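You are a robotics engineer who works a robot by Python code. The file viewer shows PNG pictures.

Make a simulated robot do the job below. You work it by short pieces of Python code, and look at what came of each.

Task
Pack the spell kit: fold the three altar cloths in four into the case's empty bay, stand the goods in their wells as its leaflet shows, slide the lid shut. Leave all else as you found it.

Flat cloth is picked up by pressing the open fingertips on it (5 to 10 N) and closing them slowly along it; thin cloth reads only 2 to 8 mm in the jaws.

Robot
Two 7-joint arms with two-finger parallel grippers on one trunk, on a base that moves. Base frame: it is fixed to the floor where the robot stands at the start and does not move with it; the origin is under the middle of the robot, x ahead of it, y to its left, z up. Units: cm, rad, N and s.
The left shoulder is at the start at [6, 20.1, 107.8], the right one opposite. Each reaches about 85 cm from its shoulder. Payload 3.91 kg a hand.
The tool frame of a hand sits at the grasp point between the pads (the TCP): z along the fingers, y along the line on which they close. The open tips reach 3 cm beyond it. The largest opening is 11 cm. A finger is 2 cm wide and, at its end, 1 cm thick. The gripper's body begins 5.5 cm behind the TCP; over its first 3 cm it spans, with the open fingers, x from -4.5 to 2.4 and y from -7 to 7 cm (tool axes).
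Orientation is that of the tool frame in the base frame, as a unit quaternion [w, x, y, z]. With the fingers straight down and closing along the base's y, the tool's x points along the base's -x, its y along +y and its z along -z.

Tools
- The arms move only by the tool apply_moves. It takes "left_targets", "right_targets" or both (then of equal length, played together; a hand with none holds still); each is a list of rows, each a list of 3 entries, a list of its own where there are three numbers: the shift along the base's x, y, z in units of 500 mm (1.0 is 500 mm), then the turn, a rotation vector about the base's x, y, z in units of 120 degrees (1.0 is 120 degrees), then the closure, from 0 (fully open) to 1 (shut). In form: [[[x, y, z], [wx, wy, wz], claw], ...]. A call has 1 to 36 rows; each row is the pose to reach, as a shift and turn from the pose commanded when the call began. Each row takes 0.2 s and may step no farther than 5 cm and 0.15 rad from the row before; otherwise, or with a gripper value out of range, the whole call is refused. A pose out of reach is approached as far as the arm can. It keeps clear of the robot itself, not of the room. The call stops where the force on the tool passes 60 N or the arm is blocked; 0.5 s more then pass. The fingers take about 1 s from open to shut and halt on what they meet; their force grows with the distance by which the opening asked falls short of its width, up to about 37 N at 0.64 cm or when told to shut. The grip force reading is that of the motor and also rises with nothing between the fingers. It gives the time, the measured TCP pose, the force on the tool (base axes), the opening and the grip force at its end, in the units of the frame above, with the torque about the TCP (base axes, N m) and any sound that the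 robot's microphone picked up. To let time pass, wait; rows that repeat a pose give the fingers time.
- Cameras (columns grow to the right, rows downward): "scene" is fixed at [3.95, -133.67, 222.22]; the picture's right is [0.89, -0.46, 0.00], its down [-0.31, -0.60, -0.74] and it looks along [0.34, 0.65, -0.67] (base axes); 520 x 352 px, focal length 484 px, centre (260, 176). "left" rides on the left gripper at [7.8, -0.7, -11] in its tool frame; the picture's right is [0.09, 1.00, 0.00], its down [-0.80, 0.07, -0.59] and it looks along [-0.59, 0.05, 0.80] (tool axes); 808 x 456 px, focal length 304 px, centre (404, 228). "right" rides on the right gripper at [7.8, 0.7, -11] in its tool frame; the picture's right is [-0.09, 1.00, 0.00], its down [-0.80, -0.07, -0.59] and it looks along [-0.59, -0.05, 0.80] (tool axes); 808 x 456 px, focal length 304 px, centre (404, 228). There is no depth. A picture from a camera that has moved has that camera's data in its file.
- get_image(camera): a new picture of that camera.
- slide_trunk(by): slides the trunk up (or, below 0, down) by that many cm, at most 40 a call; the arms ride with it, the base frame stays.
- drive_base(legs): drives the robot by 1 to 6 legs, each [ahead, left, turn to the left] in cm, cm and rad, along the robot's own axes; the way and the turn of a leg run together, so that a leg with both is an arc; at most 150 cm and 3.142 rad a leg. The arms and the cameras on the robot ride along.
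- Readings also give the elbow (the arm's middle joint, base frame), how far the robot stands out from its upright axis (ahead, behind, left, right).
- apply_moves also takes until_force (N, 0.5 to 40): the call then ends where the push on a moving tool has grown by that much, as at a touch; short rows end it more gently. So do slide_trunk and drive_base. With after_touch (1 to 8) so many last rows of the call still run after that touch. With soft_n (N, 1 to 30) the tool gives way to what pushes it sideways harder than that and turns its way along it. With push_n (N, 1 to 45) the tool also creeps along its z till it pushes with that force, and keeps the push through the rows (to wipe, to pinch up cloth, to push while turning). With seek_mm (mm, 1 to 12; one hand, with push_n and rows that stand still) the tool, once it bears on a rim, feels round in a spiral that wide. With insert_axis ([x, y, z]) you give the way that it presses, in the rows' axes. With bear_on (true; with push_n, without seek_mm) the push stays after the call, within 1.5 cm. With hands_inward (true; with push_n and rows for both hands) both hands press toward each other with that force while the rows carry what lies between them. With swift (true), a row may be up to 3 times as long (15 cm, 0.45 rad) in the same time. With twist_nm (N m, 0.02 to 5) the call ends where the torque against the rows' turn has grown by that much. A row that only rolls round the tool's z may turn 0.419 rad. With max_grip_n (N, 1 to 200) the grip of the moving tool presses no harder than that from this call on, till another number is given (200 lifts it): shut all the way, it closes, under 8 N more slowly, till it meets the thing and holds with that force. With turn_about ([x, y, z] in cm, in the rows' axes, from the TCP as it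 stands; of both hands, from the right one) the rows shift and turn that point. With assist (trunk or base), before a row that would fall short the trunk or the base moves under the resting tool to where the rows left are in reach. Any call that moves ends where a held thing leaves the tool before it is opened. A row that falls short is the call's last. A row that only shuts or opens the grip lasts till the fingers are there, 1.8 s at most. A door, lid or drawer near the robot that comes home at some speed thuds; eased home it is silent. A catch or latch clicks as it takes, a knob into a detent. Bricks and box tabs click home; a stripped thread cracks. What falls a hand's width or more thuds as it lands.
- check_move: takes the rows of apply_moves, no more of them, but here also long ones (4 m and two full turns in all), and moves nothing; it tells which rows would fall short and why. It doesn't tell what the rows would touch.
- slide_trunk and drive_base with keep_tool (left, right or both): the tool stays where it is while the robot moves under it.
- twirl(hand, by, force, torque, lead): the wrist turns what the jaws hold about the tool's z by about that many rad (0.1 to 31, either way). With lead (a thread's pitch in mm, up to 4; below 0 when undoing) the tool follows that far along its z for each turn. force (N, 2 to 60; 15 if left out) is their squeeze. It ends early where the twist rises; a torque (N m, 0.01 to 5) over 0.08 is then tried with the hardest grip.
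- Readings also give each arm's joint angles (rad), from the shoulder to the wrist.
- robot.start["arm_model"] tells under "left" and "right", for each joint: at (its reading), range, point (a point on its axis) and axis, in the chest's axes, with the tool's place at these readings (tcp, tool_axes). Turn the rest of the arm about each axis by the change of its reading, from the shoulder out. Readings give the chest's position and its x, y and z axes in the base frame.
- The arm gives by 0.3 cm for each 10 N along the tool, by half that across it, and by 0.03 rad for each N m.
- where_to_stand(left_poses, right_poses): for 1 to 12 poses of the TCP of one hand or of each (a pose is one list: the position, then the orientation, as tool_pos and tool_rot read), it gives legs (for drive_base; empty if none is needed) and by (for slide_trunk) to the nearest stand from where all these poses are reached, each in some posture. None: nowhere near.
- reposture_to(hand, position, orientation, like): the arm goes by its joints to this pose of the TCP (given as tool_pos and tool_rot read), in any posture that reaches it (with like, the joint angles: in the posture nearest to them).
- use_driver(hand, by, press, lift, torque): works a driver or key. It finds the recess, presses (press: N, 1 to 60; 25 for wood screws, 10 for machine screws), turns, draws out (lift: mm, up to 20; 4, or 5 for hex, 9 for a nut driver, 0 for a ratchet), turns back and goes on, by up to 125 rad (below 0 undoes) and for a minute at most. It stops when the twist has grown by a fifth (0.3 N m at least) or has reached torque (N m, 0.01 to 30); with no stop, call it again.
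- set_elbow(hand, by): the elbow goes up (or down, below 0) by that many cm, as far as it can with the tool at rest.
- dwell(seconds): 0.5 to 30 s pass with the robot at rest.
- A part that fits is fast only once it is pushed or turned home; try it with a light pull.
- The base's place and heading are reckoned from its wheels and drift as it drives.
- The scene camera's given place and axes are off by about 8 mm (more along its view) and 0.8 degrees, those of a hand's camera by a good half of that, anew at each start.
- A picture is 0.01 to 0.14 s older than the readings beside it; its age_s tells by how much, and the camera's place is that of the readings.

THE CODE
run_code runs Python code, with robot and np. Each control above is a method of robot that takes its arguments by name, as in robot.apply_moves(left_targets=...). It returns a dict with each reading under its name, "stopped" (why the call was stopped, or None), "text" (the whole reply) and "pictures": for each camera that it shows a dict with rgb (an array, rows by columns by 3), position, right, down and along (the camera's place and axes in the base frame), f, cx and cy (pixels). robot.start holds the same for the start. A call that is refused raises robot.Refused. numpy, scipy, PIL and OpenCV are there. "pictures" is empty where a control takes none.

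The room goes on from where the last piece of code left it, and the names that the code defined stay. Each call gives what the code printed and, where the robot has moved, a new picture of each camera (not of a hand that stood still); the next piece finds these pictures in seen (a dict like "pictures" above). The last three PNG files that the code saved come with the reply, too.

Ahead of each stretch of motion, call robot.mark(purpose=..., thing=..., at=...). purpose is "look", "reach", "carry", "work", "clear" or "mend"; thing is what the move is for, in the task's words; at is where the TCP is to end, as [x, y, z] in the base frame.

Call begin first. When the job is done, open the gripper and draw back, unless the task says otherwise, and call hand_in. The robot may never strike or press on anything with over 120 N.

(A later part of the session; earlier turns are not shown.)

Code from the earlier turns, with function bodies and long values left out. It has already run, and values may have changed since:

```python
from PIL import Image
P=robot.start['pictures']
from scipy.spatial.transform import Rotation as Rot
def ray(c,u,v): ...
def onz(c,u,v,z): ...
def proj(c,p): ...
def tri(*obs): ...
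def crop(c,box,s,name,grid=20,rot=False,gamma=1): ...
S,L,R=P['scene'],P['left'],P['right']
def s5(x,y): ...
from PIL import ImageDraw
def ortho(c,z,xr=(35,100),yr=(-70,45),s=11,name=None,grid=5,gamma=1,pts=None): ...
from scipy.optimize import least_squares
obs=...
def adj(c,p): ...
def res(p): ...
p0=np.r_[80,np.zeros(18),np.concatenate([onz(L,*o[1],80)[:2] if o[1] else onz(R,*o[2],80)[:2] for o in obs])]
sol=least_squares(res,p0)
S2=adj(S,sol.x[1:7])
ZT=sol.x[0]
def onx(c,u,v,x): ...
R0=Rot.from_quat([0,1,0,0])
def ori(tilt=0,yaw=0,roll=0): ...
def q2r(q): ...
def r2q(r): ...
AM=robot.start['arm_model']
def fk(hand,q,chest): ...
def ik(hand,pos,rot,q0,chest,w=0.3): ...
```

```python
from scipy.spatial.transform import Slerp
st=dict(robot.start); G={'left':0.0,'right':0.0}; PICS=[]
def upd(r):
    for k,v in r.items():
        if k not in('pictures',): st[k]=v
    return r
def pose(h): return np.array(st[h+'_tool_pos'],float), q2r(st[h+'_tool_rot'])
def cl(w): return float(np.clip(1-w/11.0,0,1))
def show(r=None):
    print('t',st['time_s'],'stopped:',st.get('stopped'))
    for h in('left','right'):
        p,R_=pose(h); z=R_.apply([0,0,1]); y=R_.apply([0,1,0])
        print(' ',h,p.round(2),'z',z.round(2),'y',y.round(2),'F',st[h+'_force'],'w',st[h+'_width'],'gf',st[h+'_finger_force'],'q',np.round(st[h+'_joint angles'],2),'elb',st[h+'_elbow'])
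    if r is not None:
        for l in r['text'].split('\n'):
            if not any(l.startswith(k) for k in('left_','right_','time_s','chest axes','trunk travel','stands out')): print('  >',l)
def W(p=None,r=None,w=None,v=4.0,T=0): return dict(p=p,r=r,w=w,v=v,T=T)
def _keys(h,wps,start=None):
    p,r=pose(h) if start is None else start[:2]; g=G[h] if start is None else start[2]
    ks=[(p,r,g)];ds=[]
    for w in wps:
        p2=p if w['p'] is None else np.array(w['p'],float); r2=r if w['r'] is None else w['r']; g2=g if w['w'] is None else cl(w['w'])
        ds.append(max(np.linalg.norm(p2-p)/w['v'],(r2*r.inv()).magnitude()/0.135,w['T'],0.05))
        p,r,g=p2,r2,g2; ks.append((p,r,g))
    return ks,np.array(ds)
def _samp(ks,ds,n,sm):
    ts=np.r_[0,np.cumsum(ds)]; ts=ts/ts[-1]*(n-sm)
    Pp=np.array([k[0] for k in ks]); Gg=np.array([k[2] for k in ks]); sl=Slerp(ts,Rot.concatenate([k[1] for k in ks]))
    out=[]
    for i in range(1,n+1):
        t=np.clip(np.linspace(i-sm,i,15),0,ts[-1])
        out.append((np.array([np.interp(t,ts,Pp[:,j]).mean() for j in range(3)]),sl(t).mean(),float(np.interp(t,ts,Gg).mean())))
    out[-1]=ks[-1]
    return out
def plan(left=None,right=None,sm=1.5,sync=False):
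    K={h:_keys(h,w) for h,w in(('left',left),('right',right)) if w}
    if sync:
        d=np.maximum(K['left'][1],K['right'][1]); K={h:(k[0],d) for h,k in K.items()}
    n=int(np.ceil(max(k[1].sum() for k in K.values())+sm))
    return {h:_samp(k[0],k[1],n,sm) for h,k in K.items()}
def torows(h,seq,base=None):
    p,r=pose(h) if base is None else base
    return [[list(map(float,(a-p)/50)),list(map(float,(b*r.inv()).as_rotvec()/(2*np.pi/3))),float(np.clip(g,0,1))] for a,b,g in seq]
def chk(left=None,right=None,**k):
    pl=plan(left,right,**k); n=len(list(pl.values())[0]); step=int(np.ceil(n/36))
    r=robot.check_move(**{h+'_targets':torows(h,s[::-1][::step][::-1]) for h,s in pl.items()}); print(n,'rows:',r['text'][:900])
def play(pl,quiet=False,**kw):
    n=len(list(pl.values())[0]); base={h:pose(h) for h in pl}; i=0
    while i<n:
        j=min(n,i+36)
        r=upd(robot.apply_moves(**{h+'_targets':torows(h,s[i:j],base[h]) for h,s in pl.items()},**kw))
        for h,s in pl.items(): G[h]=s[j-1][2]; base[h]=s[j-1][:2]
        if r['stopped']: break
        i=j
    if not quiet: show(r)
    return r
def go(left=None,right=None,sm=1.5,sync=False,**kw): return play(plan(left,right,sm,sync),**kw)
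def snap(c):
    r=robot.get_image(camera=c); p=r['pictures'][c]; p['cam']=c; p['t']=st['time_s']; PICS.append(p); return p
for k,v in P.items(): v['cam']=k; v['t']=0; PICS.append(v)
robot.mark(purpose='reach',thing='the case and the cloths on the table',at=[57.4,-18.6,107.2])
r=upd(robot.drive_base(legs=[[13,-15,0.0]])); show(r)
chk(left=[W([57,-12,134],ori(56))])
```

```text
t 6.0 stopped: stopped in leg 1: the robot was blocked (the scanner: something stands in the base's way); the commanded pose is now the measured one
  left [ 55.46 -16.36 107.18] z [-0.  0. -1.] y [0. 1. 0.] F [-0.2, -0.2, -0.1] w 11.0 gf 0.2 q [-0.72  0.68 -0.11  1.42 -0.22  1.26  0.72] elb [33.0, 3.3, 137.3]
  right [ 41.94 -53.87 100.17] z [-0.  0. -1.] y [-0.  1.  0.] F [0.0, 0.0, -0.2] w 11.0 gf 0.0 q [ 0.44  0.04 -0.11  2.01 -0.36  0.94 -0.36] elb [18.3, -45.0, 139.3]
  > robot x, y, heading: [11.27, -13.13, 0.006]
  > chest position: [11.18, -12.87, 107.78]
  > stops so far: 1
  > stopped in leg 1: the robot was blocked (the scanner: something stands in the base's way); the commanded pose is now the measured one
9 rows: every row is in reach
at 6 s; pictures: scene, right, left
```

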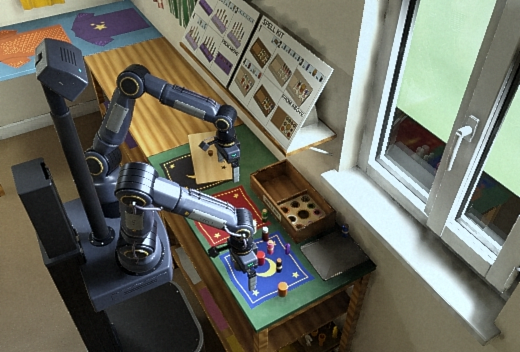

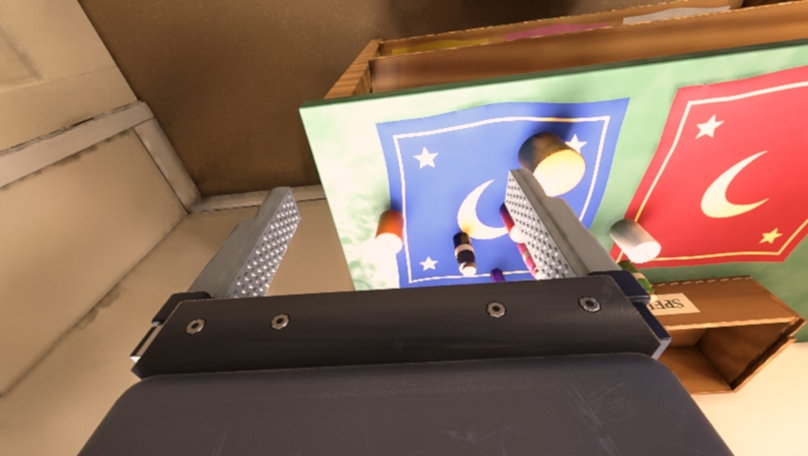

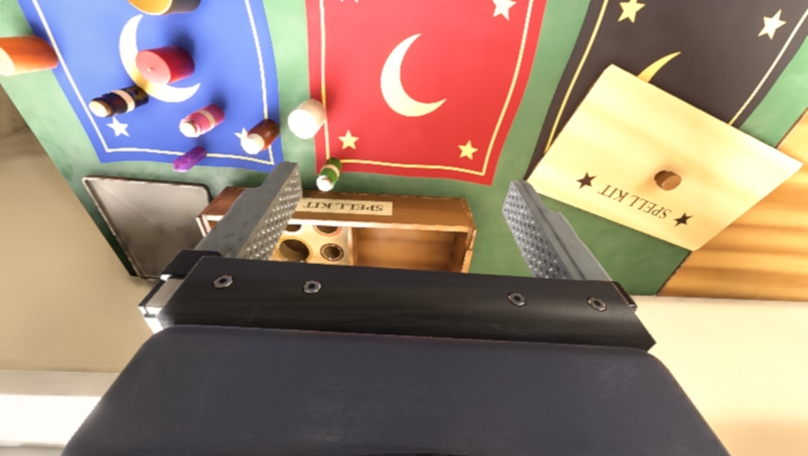

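```python
def keep(*cs):
    out=[]
    for c in cs:
        p=dict(seen[c]); p['cam']=c; p['t']=st['time_s']; PICS.append(p); out.append(p)
    return out
L1,R1=keep('left','right')
robot.mark(purpose='look',thing="the spell kit's leaflet",at=[59,-12,133])
go(left=[W([59,-12,133],ori(56))])
L2=snap('left'); crop(L2,(200,0,620,290),3.4,'a.png',rot=True,grid=0)
```

```text
t 8.9 stopped: None
  left [ 58.89 -11.87 133.05] z [ 0.83 -0.   -0.56] y [ 0.  1. -0.] F [2.0, -1.7, -1.4] w 11.0 gf 0.1 q [-1.08  0.26 -0.24  1.47 -0.95  1.06  1.01] elb [21.1, 11.4, 141.1]
  right [ 41.95 -53.84 100.18] z [-0.  0. -1.] y [-0.  1.  0.] F [0.0, 0.1, -0.2] w 11.0 gf 0.1 q [ 0.44  0.04 -0.11  2.01 -0.36  0.94 -0.36] elb [18.3, -45.1, 139.3]
  > left joints allow a turn about the tool's z of: [4.014, -2.094]
  > robot x, y, heading: [11.27, -13.14, 0.006]
  > chest position: [11.13, -12.84, 107.78]
  > stops so far: 1
at 9 s; pictures: scene, left, a.png
```

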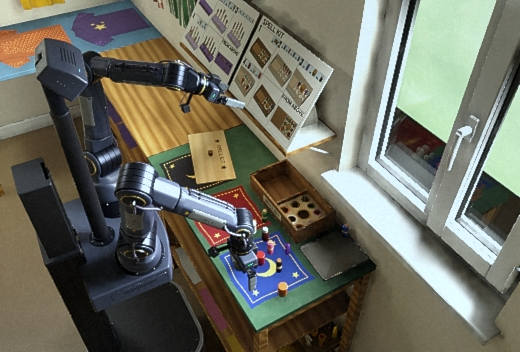

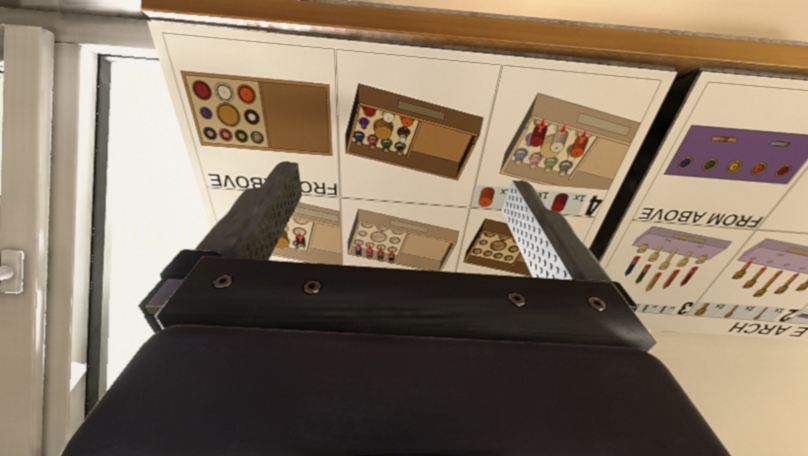

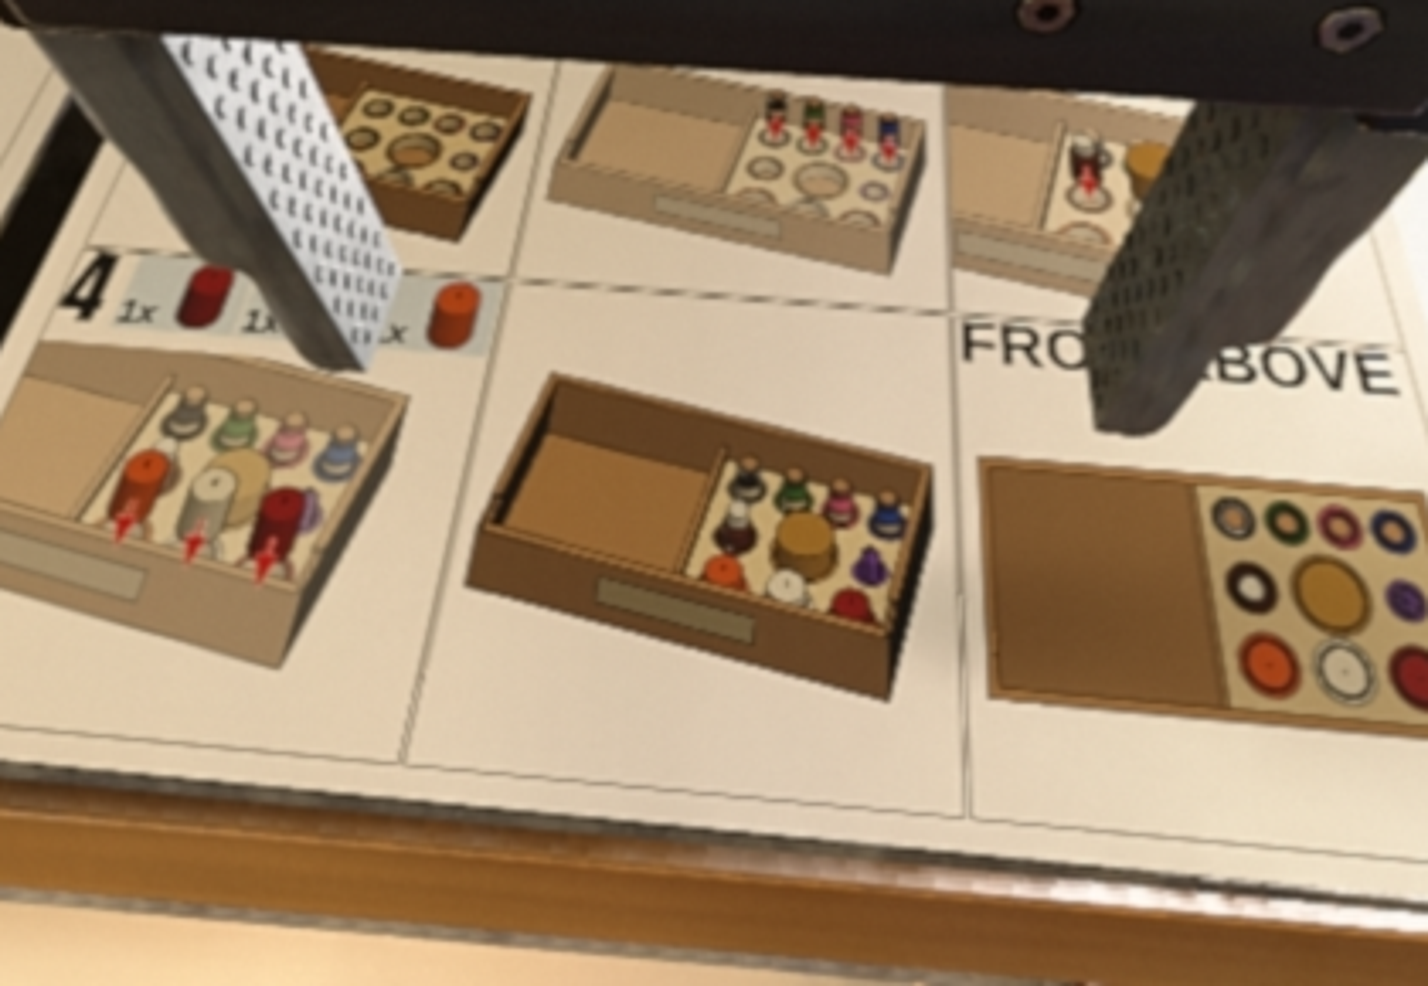

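```python
crop(L2,(170,50,350,180),7,'a.png',rot=True,grid=0)
crop(L1,(180,130,520,280),4,'b.png',rot=True,grid=0)
crop(R1,(560,200,808,410),5,'c.png',rot=True,grid=0)
```

```text
at 9 s; pictures: a.png, b.png, c.png
```

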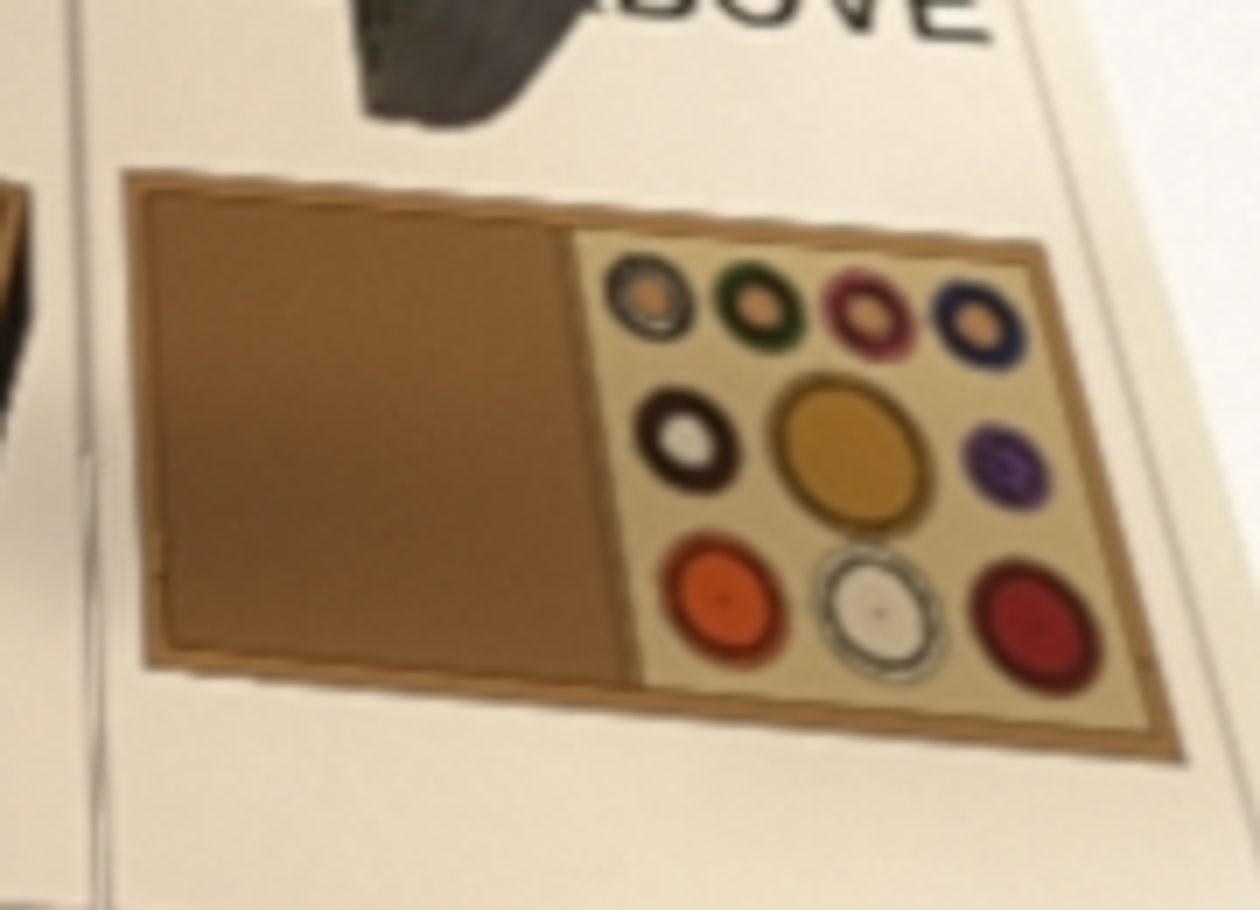

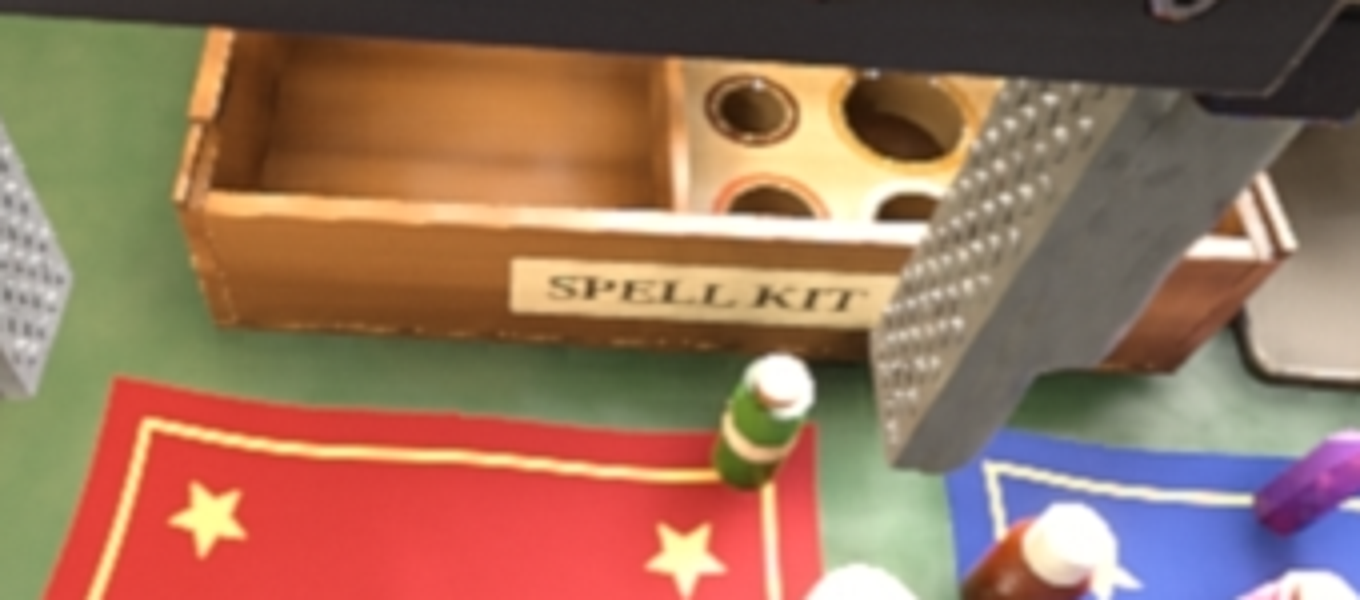

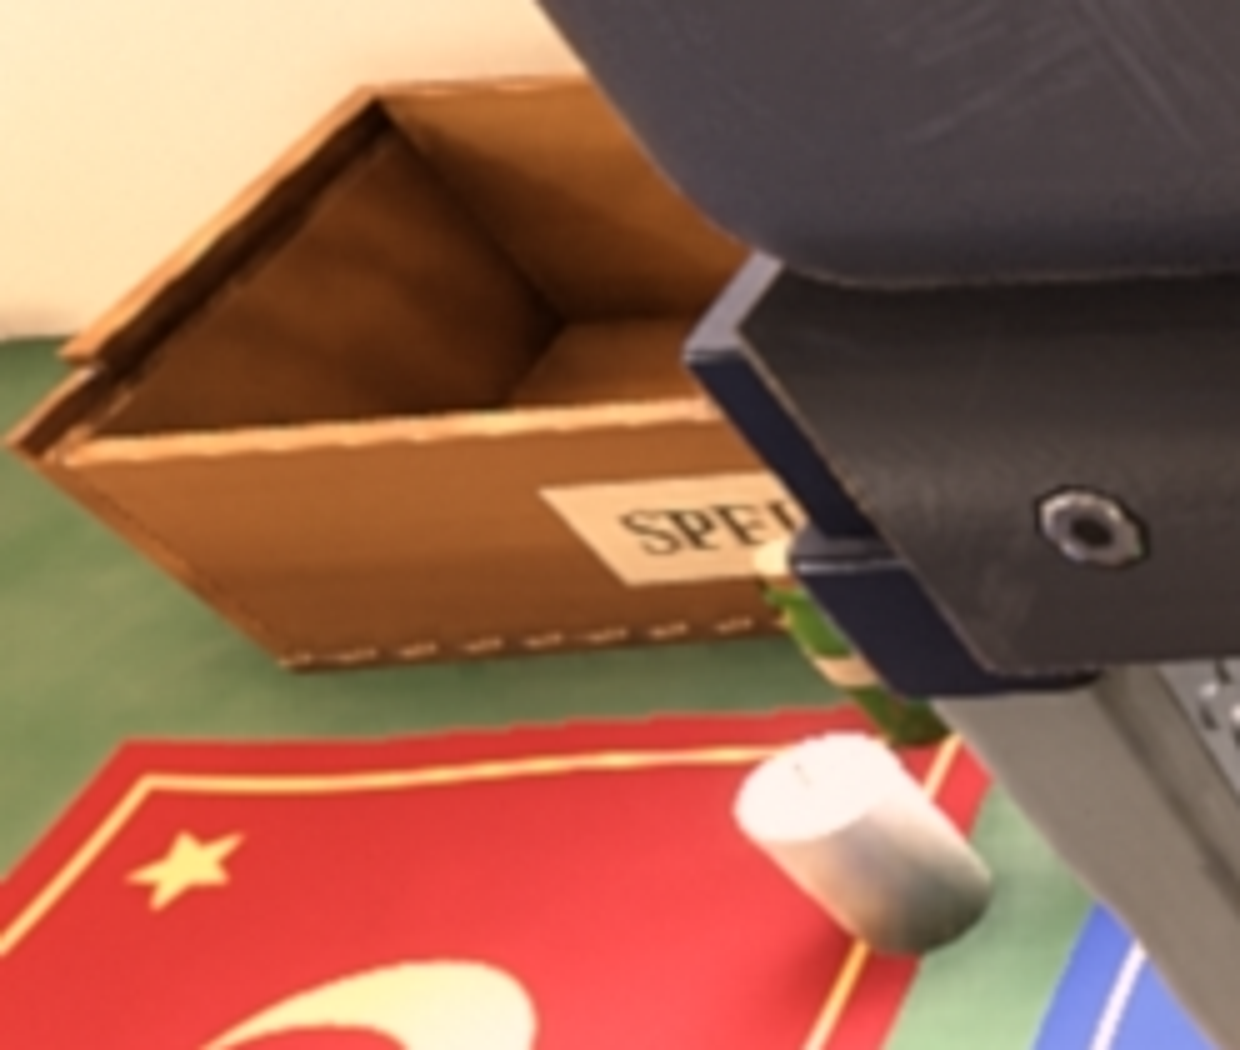

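```python
crop(L2,(100,0,260,70),8,'a.png',grid=10)
def l1(x,y): return (L1,520-x/4-.5,280-y/4-.5)
def r1(x,y): return (R1,808-x/5-.5,410-y/5-.5)
def s6(x,y): return (S2,240+x/6-.5,110+y/6-.5)
print('front-left bottom',tri(l1(217,325),r1(287,670)))
print('front-left top guide',tri(l1(177,200),r1(12,443),s6(63,390)))
print('front-left wall top',tri(l1(208,213),r1(70,463)))
print('lip start',tri(l1(190,117),r1(60,355)))
print('front-right bottom',tri(l1(1172,373),s6(342,800)))
print('front-right top',tri(l1(1295,252),s6(340,726)))
print('back-left top',tri(r1(365,87),s6(277,294)))
print('label',tri(l1(510,258),r1(540,488)),tri(l1(512,311),r1(628,585)))
print('red corner',tri(l1(117,377),r1(125,741)),'star',tri(l1(208,518),r1(188,868)),tri(l1(208,518),(L,369.5,212)))
print('well brown',tri(l1(752,108),s6(331,566)),'tin',tri(l1(903,113),s6(381,625)))
print('shelf',tri((L2,144,11),s6(278,268)))
```

```text
front-left bottom (array([69.67, -6.17, 80.09]), [0.22, 0.22])
front-left top guide (array([69.81, -6.26, 87.58]), [0.33, 0.35, 0.2])
front-left wall top (array([69.75, -7.06, 87.09]), [0.28, 0.28])
lip start (array([72.75, -6.03, 88.2 ]), [0.3, 0.3])
front-right bottom (array([ 71.18, -40.44,  79.59]), [0.43, 0.43])
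front-right top (array([ 70.75, -40.49,  87.34]), [0.09, 0.09])
back-left top (array([87.07, -5.95, 88.46]), [0.22, 0.22])
label (array([ 70.22, -16.71,  85.18]), [0.34, 0.34]) (array([ 70.03, -16.85,  82.05]), [0.27, 0.27])
red corner (array([67.34, -3.04, 79.94]), [0.21, 0.21]) star (array([62.57, -7.32, 79.76]), [0.24, 0.24]) (array([62.4 , -7.19, 79.52]), [0.02, 0.02])
well brown (array([ 79.62, -25.36,  82.62]), [0.25, 0.25]) tin (array([ 79.89, -31.2 ,  82.49]), [0.18, 0.18])
shelf (array([ 69.77, -32.32, 118.42]), [0.27, 0.27])
at 9 s; pictures: a.png
```

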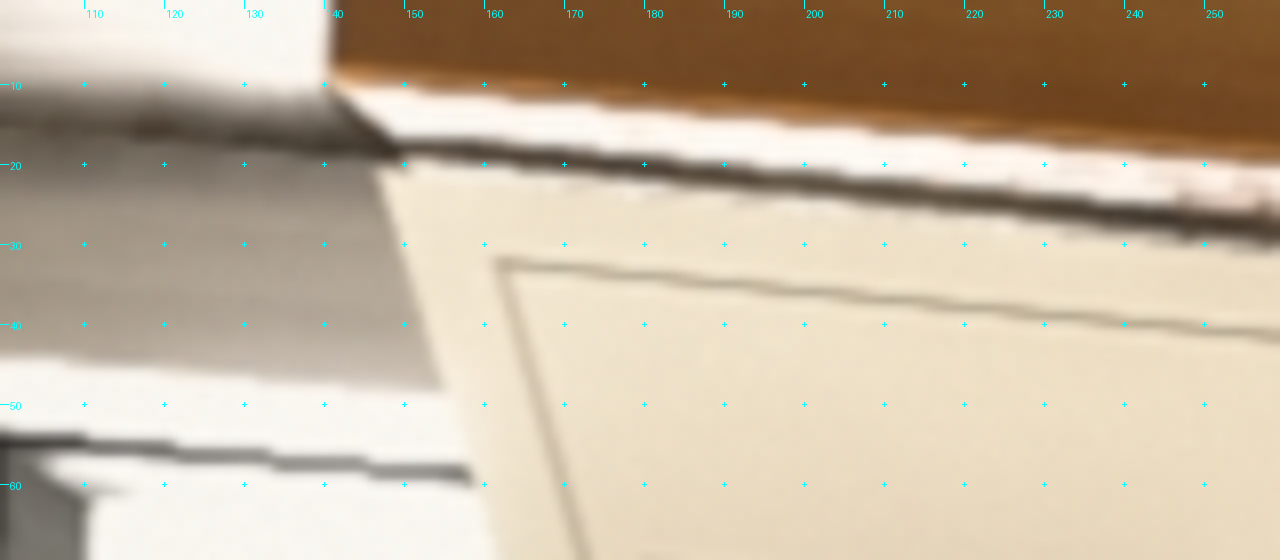

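```python
print('knob',tri((L1,672,182),s5(351,208)[:0]+(S2,)+s5(351,208)[1:]))
robot.mark(purpose='reach',thing='the lid lying on the black cloth',at=[63,-10,106])
go(left=[W([63,-10,106],ori(30),8)])
L3=snap('left'); crop(L3,(130,20,520,230),3.4,'a.png',rot=True,grid=0)
```

```text
knob (array([62.1 , 16.77, 85.45]), [0.09, 0.09])
t 11.8 stopped: None
  left [ 63.01 -10.   106.07] z [ 0.5  -0.   -0.86] y [-0.  1. -0.] F [1.2, -1.3, -0.6] w 8.09 gf 0.1 q [-0.72  0.56 -0.24  1.71 -0.69  0.68  0.95] elb [30.3, 6.2, 138.8]
  right [ 41.94 -53.85 100.18] z [-0.  0. -1.] y [-0.  1.  0.] F [0.0, 0.0, 0.0] w 11.0 gf 0.2 q [ 0.44  0.04 -0.11  2.01 -0.36  0.94 -0.36] elb [18.3, -45.0, 139.3]
  > left joints allow a turn about the tool's z of: [4.189, -3.316]
  > robot x, y, heading: [11.27, -13.14, 0.006]
  > chest position: [11.17, -12.86, 107.78]
  > stops so far: 1
at 12 s; pictures: scene, left, a.png
```

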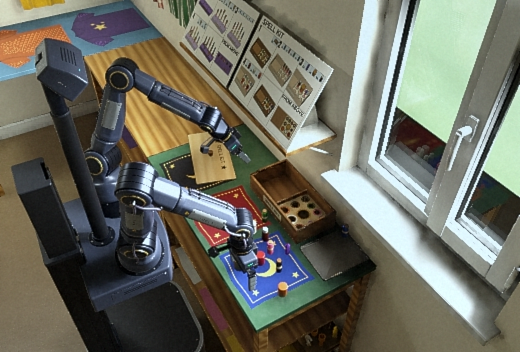

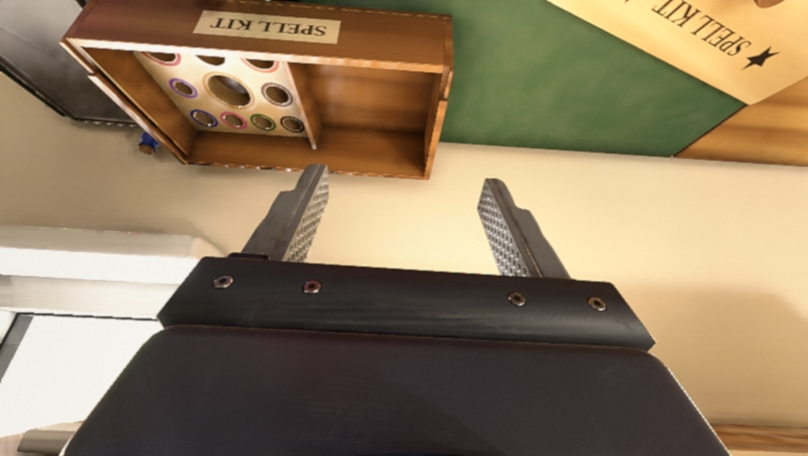

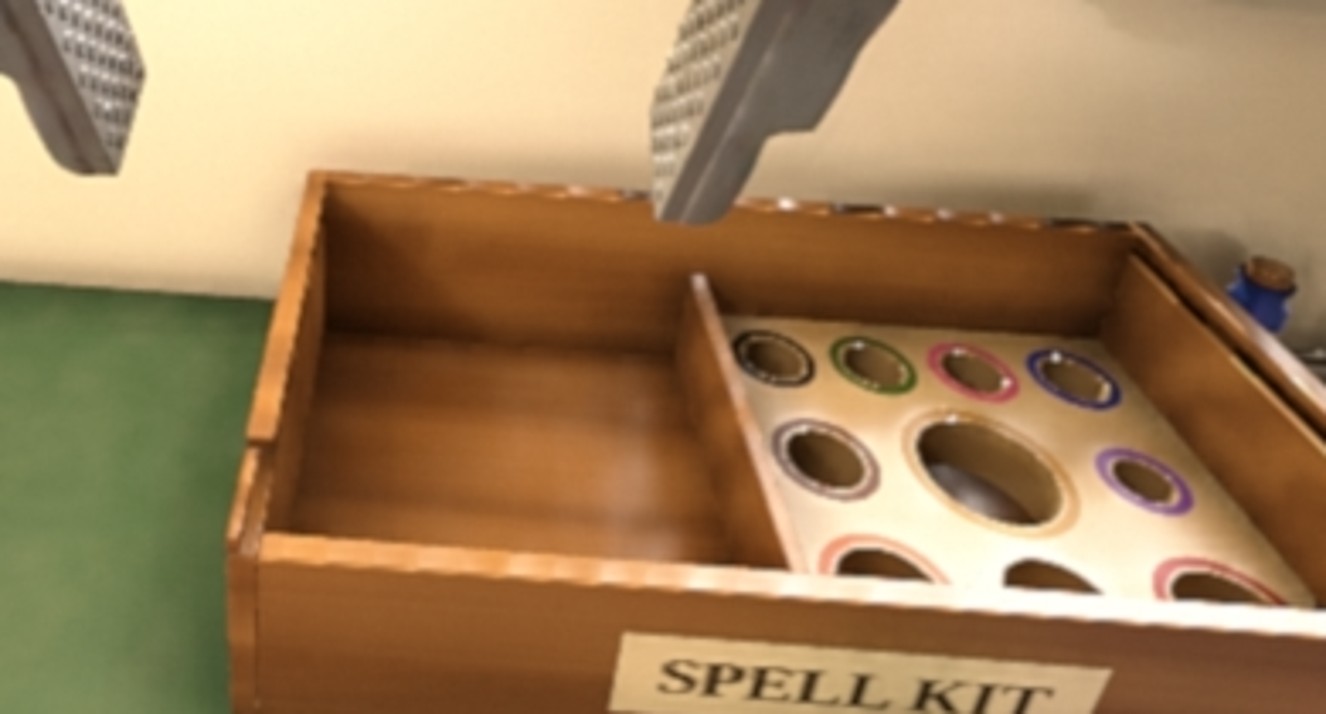

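```python
crop(L1,(520,40,808,270),4.5,'a.png',grid=10)
crop(L1,(0,0,360,210),3.8,'b.png',grid=10)
crop(R1,(360,90,700,300),4,'c.png',grid=10)
```

```text
at 12 s; pictures: a.png, b.png, c.png
```

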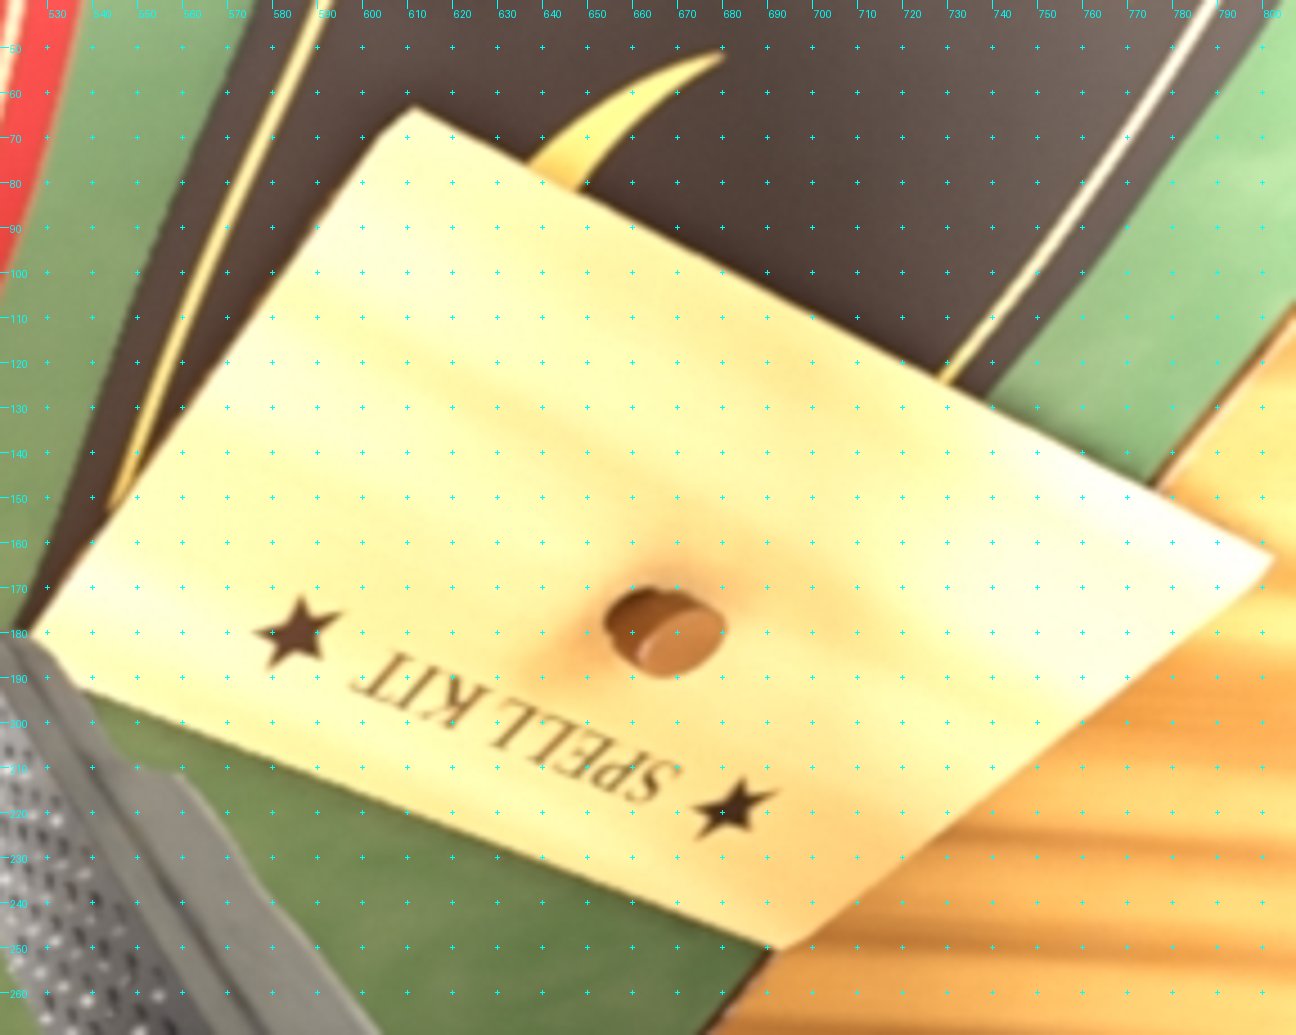

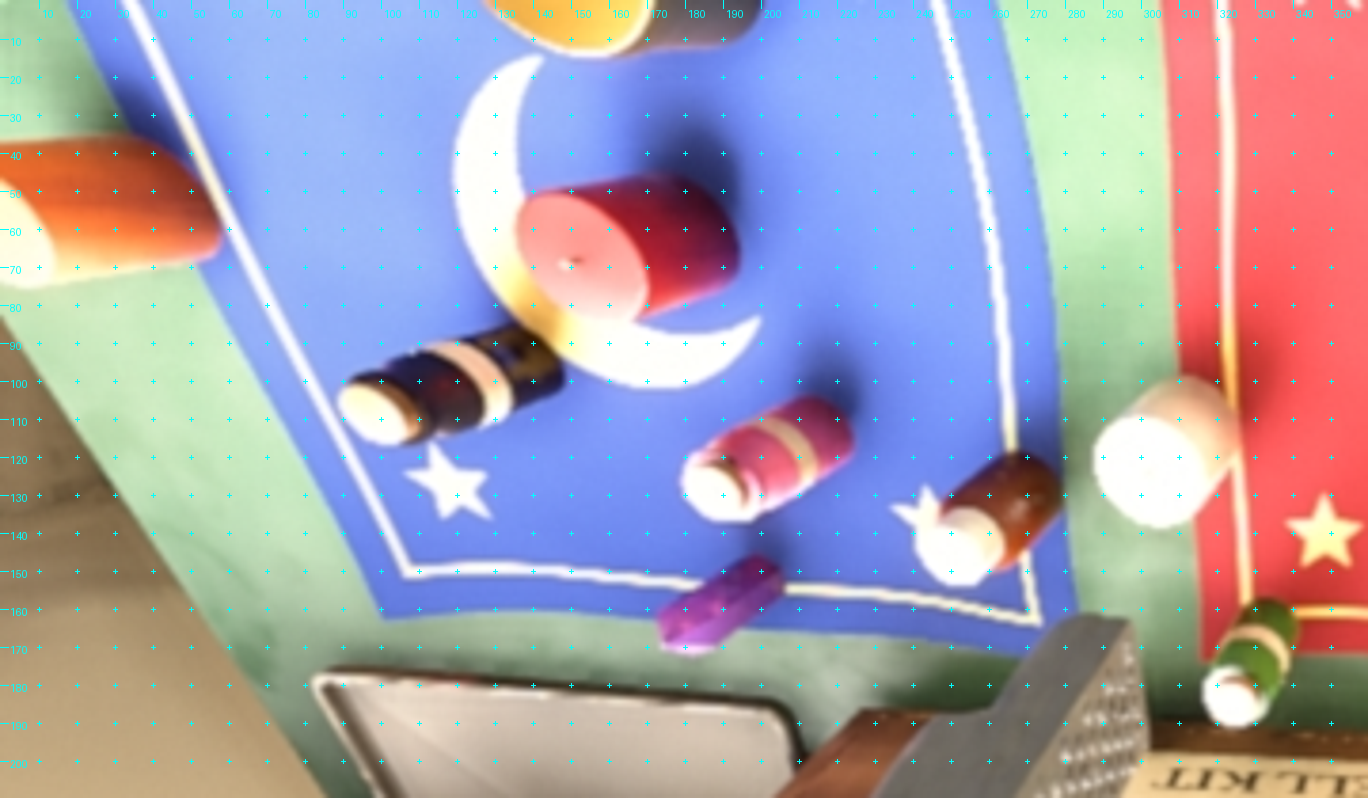

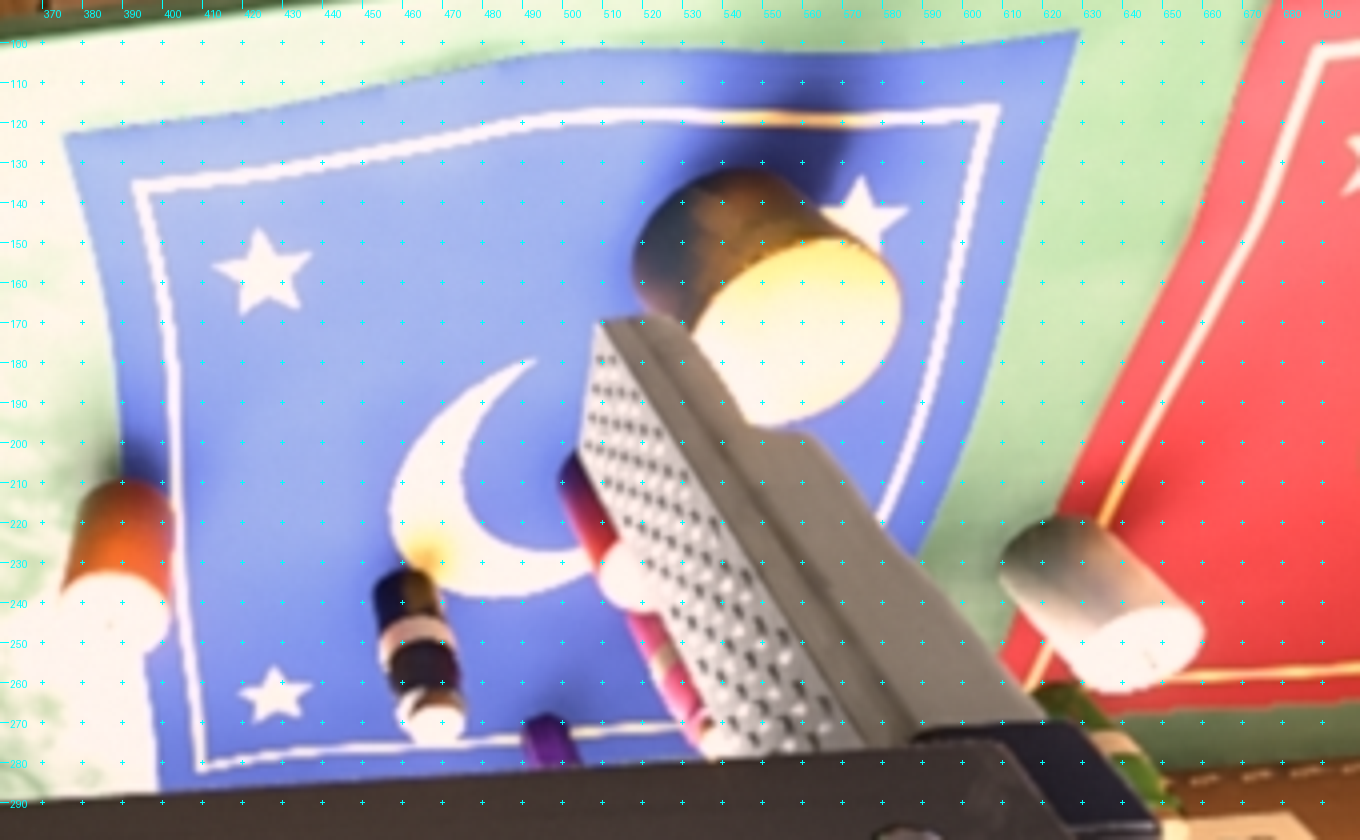

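```python
def blob(c,u,v,r=13,dark=False,ch=None):
    # centroid of the star near (u,v)
    a=c['rgb'].astype(float); x0,y0=max(0,int(u-r)),max(0,int(v-r)); w=a[y0:int(v+r)+1,x0:int(u+r)+1]
    g=w[...,:2].min(-1) if not dark else -w[...,1]
    bg=np.median(g); fg=g[int(v)-y0-1:int(v)-y0+2,int(u)-x0-1:int(u)-x0+2].mean()
    m=np.clip((g-bg)/(fg-bg),0,1)
    from scipy import ndimage as ndi
    lab,_=ndi.label(m>0.5); k=ndi.binary_dilation(lab==lab[int(v)-y0,int(u)-x0],iterations=1)
    m=m*k; yy,xx=np.mgrid[:m.shape[0],:m.shape[1]]
    return (round(x0+(m*xx).sum()/m.sum(),2),round(y0+(m*yy).sum()/m.sum(),2))
for p in(L,R,S): p['ep']=0
for p in(L1,R1,L2,L3): p['ep']=1
def B(c,u,v,**k): return (c,)+blob(c,u,v,**k)
def l3(x,y): return (L3,520-x/3.4-.5,230-y/3.4-.5)
def sS(t): return (S,)+tuple(t[1:])
OBS={
'RSfl':[B(L,374,104,r=15),B(R,688,213,r=15),s5(302,492)],
'RSfr':[B(L,241,93,r=15),B(R1,709,127,r=17),s5(387,628)],
'RSbl':[B(L,369,212),B(L1,467,150),B(R1,770,236),s5(481,430)],
'BSfr':[B(R,333,244),B(R1,425,157,r=15),s5(578,913)],
'BSbr':[(L1,118,127.3),B(R1,428,263),s5(778,823)],
'BSfl':[B(L,129,90,r=15),B(R,453,236)],
'KSr':[B(L,484,107,r=15),B(L1,630,9,r=15),s5(229,393)],
'KSl':[B(L,607,118,r=15),B(L1,772,24,r=16),s5(161,279)],
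'Rc_bl':[(L,397,238.3),l1(117,377),r1(125,741),s5(512,374)],
'Rl_bl':[(L,388,229.5),l1(150,423),r1(150,783)],
'Bl_br':[(L,55,211.5),(L1,107,150),(R1,409.5,281.5)],
'Bc_fl':[(L,150.5,49.5),(R,488,204),(R1,629,97),s5(397,730)],
'Bl_fl':[(L,142,65.5),(R,474.5,217),(R1,607.5,116.5)],
'Moon_t':[(L1,141,15),(R1,493,179)],
'Moon_k':[(L,535,138.5),(L1,680,52)],
'Tab_c':[(R,225,209),(R1,301,108),s5(585,1100)],
'Tab_l':[(L,731,58),s5(37,238)],
}
FLAT=set(OBS)
OBS.update({
'lidS_r':[B(L,478,236,dark=True),B(L1,586,180,dark=True),B(R,751,305,dark=True,r=11),s5(418,288)],
'lidS_l':[B(L1,682,219,dark=True),B(L3,760,58,dark=True,r=18),s5(386,155)],
'lid_bl':[(L1,693,251),(L3,750,105),s5(417,101)],
'lid_fl':[(L,666,222),(L1,803,163)],
'lid_fr':[(L,477,147.5),(L1,611.5,62.5)],
'lab_tl':[l1(510,258),r1(540,488),l3(624,633)],
'lip':[l1(190,117),r1(60,355),l3(246,442)],
'gd_fl':[l1(177,200),r1(12,443),l3(228,545)],
'case_bl':[r1(365,87),l3(311,171),sS(s6(277,294))],
'w_brown':[l1(752,108),l3(826,460),sS(s6(331,566))],
'w_tin':[l3(990,472),sS(s6(381,625))],
'w_pink':[l3(973,372),sS(s6(462,610))],
'w_green':[l3(873,365),sS(s6(427,573))],
'shelf':[(L2,141,8),sS(s6(278,268))],
})
CAL=dict(left=np.zeros(6),right=np.zeros(6),scene=np.zeros(6),ep={0:np.zeros(3),1:np.zeros(3)})
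def cal(c,C=None):
    C=C or CAL; m=C[c['cam']]; M=np.array([c['right'],c['down'],c['along']],float).T
    U,_,Vt=np.linalg.svd(M); M=U@Vt
    pos=np.array(c['position'],float)+M@m[:3]; M=M@Rot.from_rotvec(m[3:]).as_matrix()
    if c['cam']!='scene':
        e=C['ep'].get(c.get('ep',EP),np.zeros(3)); Z=Rot.from_euler('z',e[2]).as_matrix(); pos=Z@pos+[e[0],e[1],0]; M=Z@M
    d=dict(c); d.update(position=pos,right=M[:,0],down=M[:,1],along=M[:,2],cx=c['cx']-.5,cy=c['cy']-.5); return d
EP=1
def bundle(eps=(0,),zt=None,verbose=True):
    global CAL,PT,ZT
    names=list(OBS); n0=19+3*len(eps)
    def un(p):
        C=dict(left=p[1:7],right=p[7:13],scene=p[13:19],ep={e:p[19+3*i:22+3*i] for i,e in enumerate(eps)}); return C
    def f(p,lab=None):
        C=un(p); cache={}; r=[]
        for i,nm in enumerate(names):
            q=p[n0+3*i:n0+3*i+3]
            for o in OBS[nm]:
                c=o[0]
                if id(c) not in cache: cache[id(c)]=cal(c,C)
                e=(proj(cache[id(c)],q)-o[1:3]); r+=list(e/(o[3] if len(o)>3 else 0.6))
                if lab is not None and np.abs(e).max()>1.3: lab.append((nm,c['cam'],c['t'],e.round(1)))
            if nm in FLAT: r.append((q[2]-p[0])/0.08)
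        if zt: r.append((p[0]-zt)/0.05)
        for k in(1,7): r+=list(p[k:k+3]/0.3)+list(p[k+3:k+6]/0.006)
        r+=list(p[13:16]/0.8)+list(p[16:19]/0.014)
        for i in range(len(eps)): r+=list(p[19+3*i:22+3*i]/[0.5,0.5,0.01])
        return np.array(r)
    p0=np.r_[ZT,CAL['left'],CAL['right'],CAL['scene'],np.zeros(3*len(eps)),np.concatenate([tri(*[(cal(o[0]),)+tuple(o[1:3]) for o in OBS[n]])[0] for n in names])]
    s=least_squares(f,p0,loss='soft_l1',f_scale=1.5,x_scale='jac'); CAL=un(s.x); ZT=s.x[0]
    PT={n:s.x[n0+3*i:n0+3*i+3] for i,n in enumerate(names)}
    lab=[]; f(s.x,lab)
    if verbose:
        sd=np.sqrt(np.diag(np.linalg.pinv(s.jac.T@s.jac)))
        print('ZT',ZT.round(2),'rms',np.sqrt((s.fun**2).mean()).round(2)); print({k:(np.round(v,4) if k!='ep' else v) for k,v in CAL.items()}); print('sd',sd[:13].round(4)); print(lab)
bundle()
for n,p in PT.items(): print(n,p.round(2))
```

```text
ZT 79.76 rms 0.42
{'left': array([-0.136 ,  0.0596, -0.3659, -0.0021,  0.0006, -0.001 ]), 'right': array([ 0.0624, -0.3847,  0.0431, -0.0011,  0.0017, -0.0015]), 'scene': array([-0.0521, -0.4589,  0.2296, -0.019 ,  0.0152,  0.0102]), 'ep': {0: array([ 2.67748918e-02, -4.23070033e-02,  5.87157215e-05])}}
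sd [0.2234 0.2608 0.1696 0.0874 0.0034 0.0019 0.0019 0.2343 0.2485 0.1509
 0.0037 0.0023 0.002 ]
[]
RSfl [46.74 -6.99 79.75]
RSfr [ 46.74 -22.72  79.79]
RSbl [62.46 -7.26 79.74]
BSfr [ 47.62 -51.79  79.77]
BSbr [ 63.34 -52.08  79.77]
BSfl [ 47.67 -35.98  79.77]
KSr [45.93  6.31 79.75]
KSl [45.89 22.03 79.77]
Rc_bl [67.34 -2.76 79.76]
Rl_bl [65.68 -4.37 79.72]
Bl_br [ 66.64 -54.97  79.76]
Bc_fl [ 43.1  -31.83  79.77]
Bl_fl [ 44.8  -33.38  79.81]
Moon_t [ 50.89 -44.23  79.75]
Moon_k [49.15 13.92 79.76]
Tab_c [ 41.3  -63.87  79.69]
Tab_l [38.24 32.64 79.76]
lidS_r [65.19 10.15 80.25]
lidS_l [69.77 26.65 81.33]
lid_bl [75.85 32.99 80.91]
lid_fl [60.1  38.46 80.21]
lid_fr [50.78  6.49 80.34]
lab_tl [ 70.05 -16.75  85.3 ]
lip [72.71 -5.84 88.15]
gd_fl [69.78 -5.97 87.54]
case_bl [87.25 -5.53 88.12]
w_brown [ 79.37 -25.48  82.9 ]
w_tin [ 79.58 -31.37  82.8 ]
w_pink [ 84.71 -32.93  82.9 ]
w_green [ 84.66 -28.98  82.84]
shelf [ 69.55 -32.51 118.6 ]
at 12 s; pictures: none, as the robot has not moved
```

```python
def T(*obs): return tri(*[(cal(o[0]),)+tuple(o[1:3]) for o in obs])
def Z(c,u,v,z): return onz(cal(c),u,v,z).round(2)
tops={
'green':[(L1,324.5,184),s5(623,501)],
'white':[(L1,303,123.5),(R1,645,251.5),(L,214,199.5)],
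'brown':[(L1,250.5,145),(L,168,218)],
'pink':[(L1,187.5,129),(L,112.5,206)],
'red':[(L1,152.5,67.5),(L,78.5,160)],
'black':[(L1,97.5,108.5),(R1,468,270.5),(L,35,192.5)],
'orange':[(R1,388,243),s5(714,878)],
'tin':[(R1,558.5,172),(L,59,101),(R,426,266)],
'crystal':[(L1,175,169),(L,108,234.5)],
'knob':[(L1,671,182),s5(352,208)],
'blue':[l3(1268,270),s5(1025,577)],
}
for k,o in tops.items(): print(k,T(*o))
def circ(c,p,r,n=40):
    a=np.linspace(0,2*np.pi,n); return proj(c,np.array(p)+r*np.stack([np.cos(a),np.sin(a),0*a],1))
def over(c,box,s,name,circles=(),lines=(),rot=False,gamma=1,grid=10):
    crop(c,box,s,name,grid=grid,gamma=gamma); im=Image.open(name); d=ImageDraw.Draw(im); cc=cal(c)
    f=lambda uv:[tuple(q) for q in (uv-np.array(box[:2])+.5)*s]
    for p,r in circles: d.line(f(circ(cc,p,r)),fill=(0,255,0))
    for l in lines: d.line(f(proj(cc,np.array(l))),fill=(255,0,255))
    if rot: im=im.rotate(180)
    im.save(name)
GD={k:T(*o)[0] for k,o in tops.items()}
RAD=dict(green=1.1,pink=1.1,black=1.1,blue=1.1,brown=1.2,white=1.6,red=1.6,orange=1.6,tin=2.25,crystal=.85,knob=1.1)
cs=[(p,RAD[k]) for k,p in GD.items()]+[(np.r_[p[:2],ZT],RAD[k]) for k,p in GD.items()]
over(L1,(0,0,360,210),3.8,'a.png',cs); over(R1,(360,90,700,300),4,'b.png',cs); over(L1,(620,140,720,220),9,'c.png',cs)
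```

```text
green (array([ 65.79, -24.99,  86.08]), [0.08, 0.08])
white (array([ 59.23, -27.23,  84.41]), [0.04, 0.05, 0.05])
brown (array([ 61.57, -32.86,  85.96]), [0.01, 0.01])
pink (array([ 60.41, -39.33,  85.77]), [0.02, 0.02])
red (array([ 54.85, -41.54,  84.59]), [0.01, 0.01])
black (array([ 59.07, -47.79,  85.86]), [0.06, 0.02, 0.05])
orange (array([ 55.2 , -56.59,  84.77]), [0.07, 0.07])
tin (array([ 47.9 , -39.71,  84.88]), [0.1, 0.06, 0.13])
crystal (array([ 65.65, -42.69,  85.3 ]), [0.0, 0.0])
knob (array([63.24, 19.53, 82.96]), [0.03, 0.03])
blue (array([ 88.42, -45.77,  86.22]), [0.18, 0.18])
at 12 s; pictures: a.png, b.png, c.png
```

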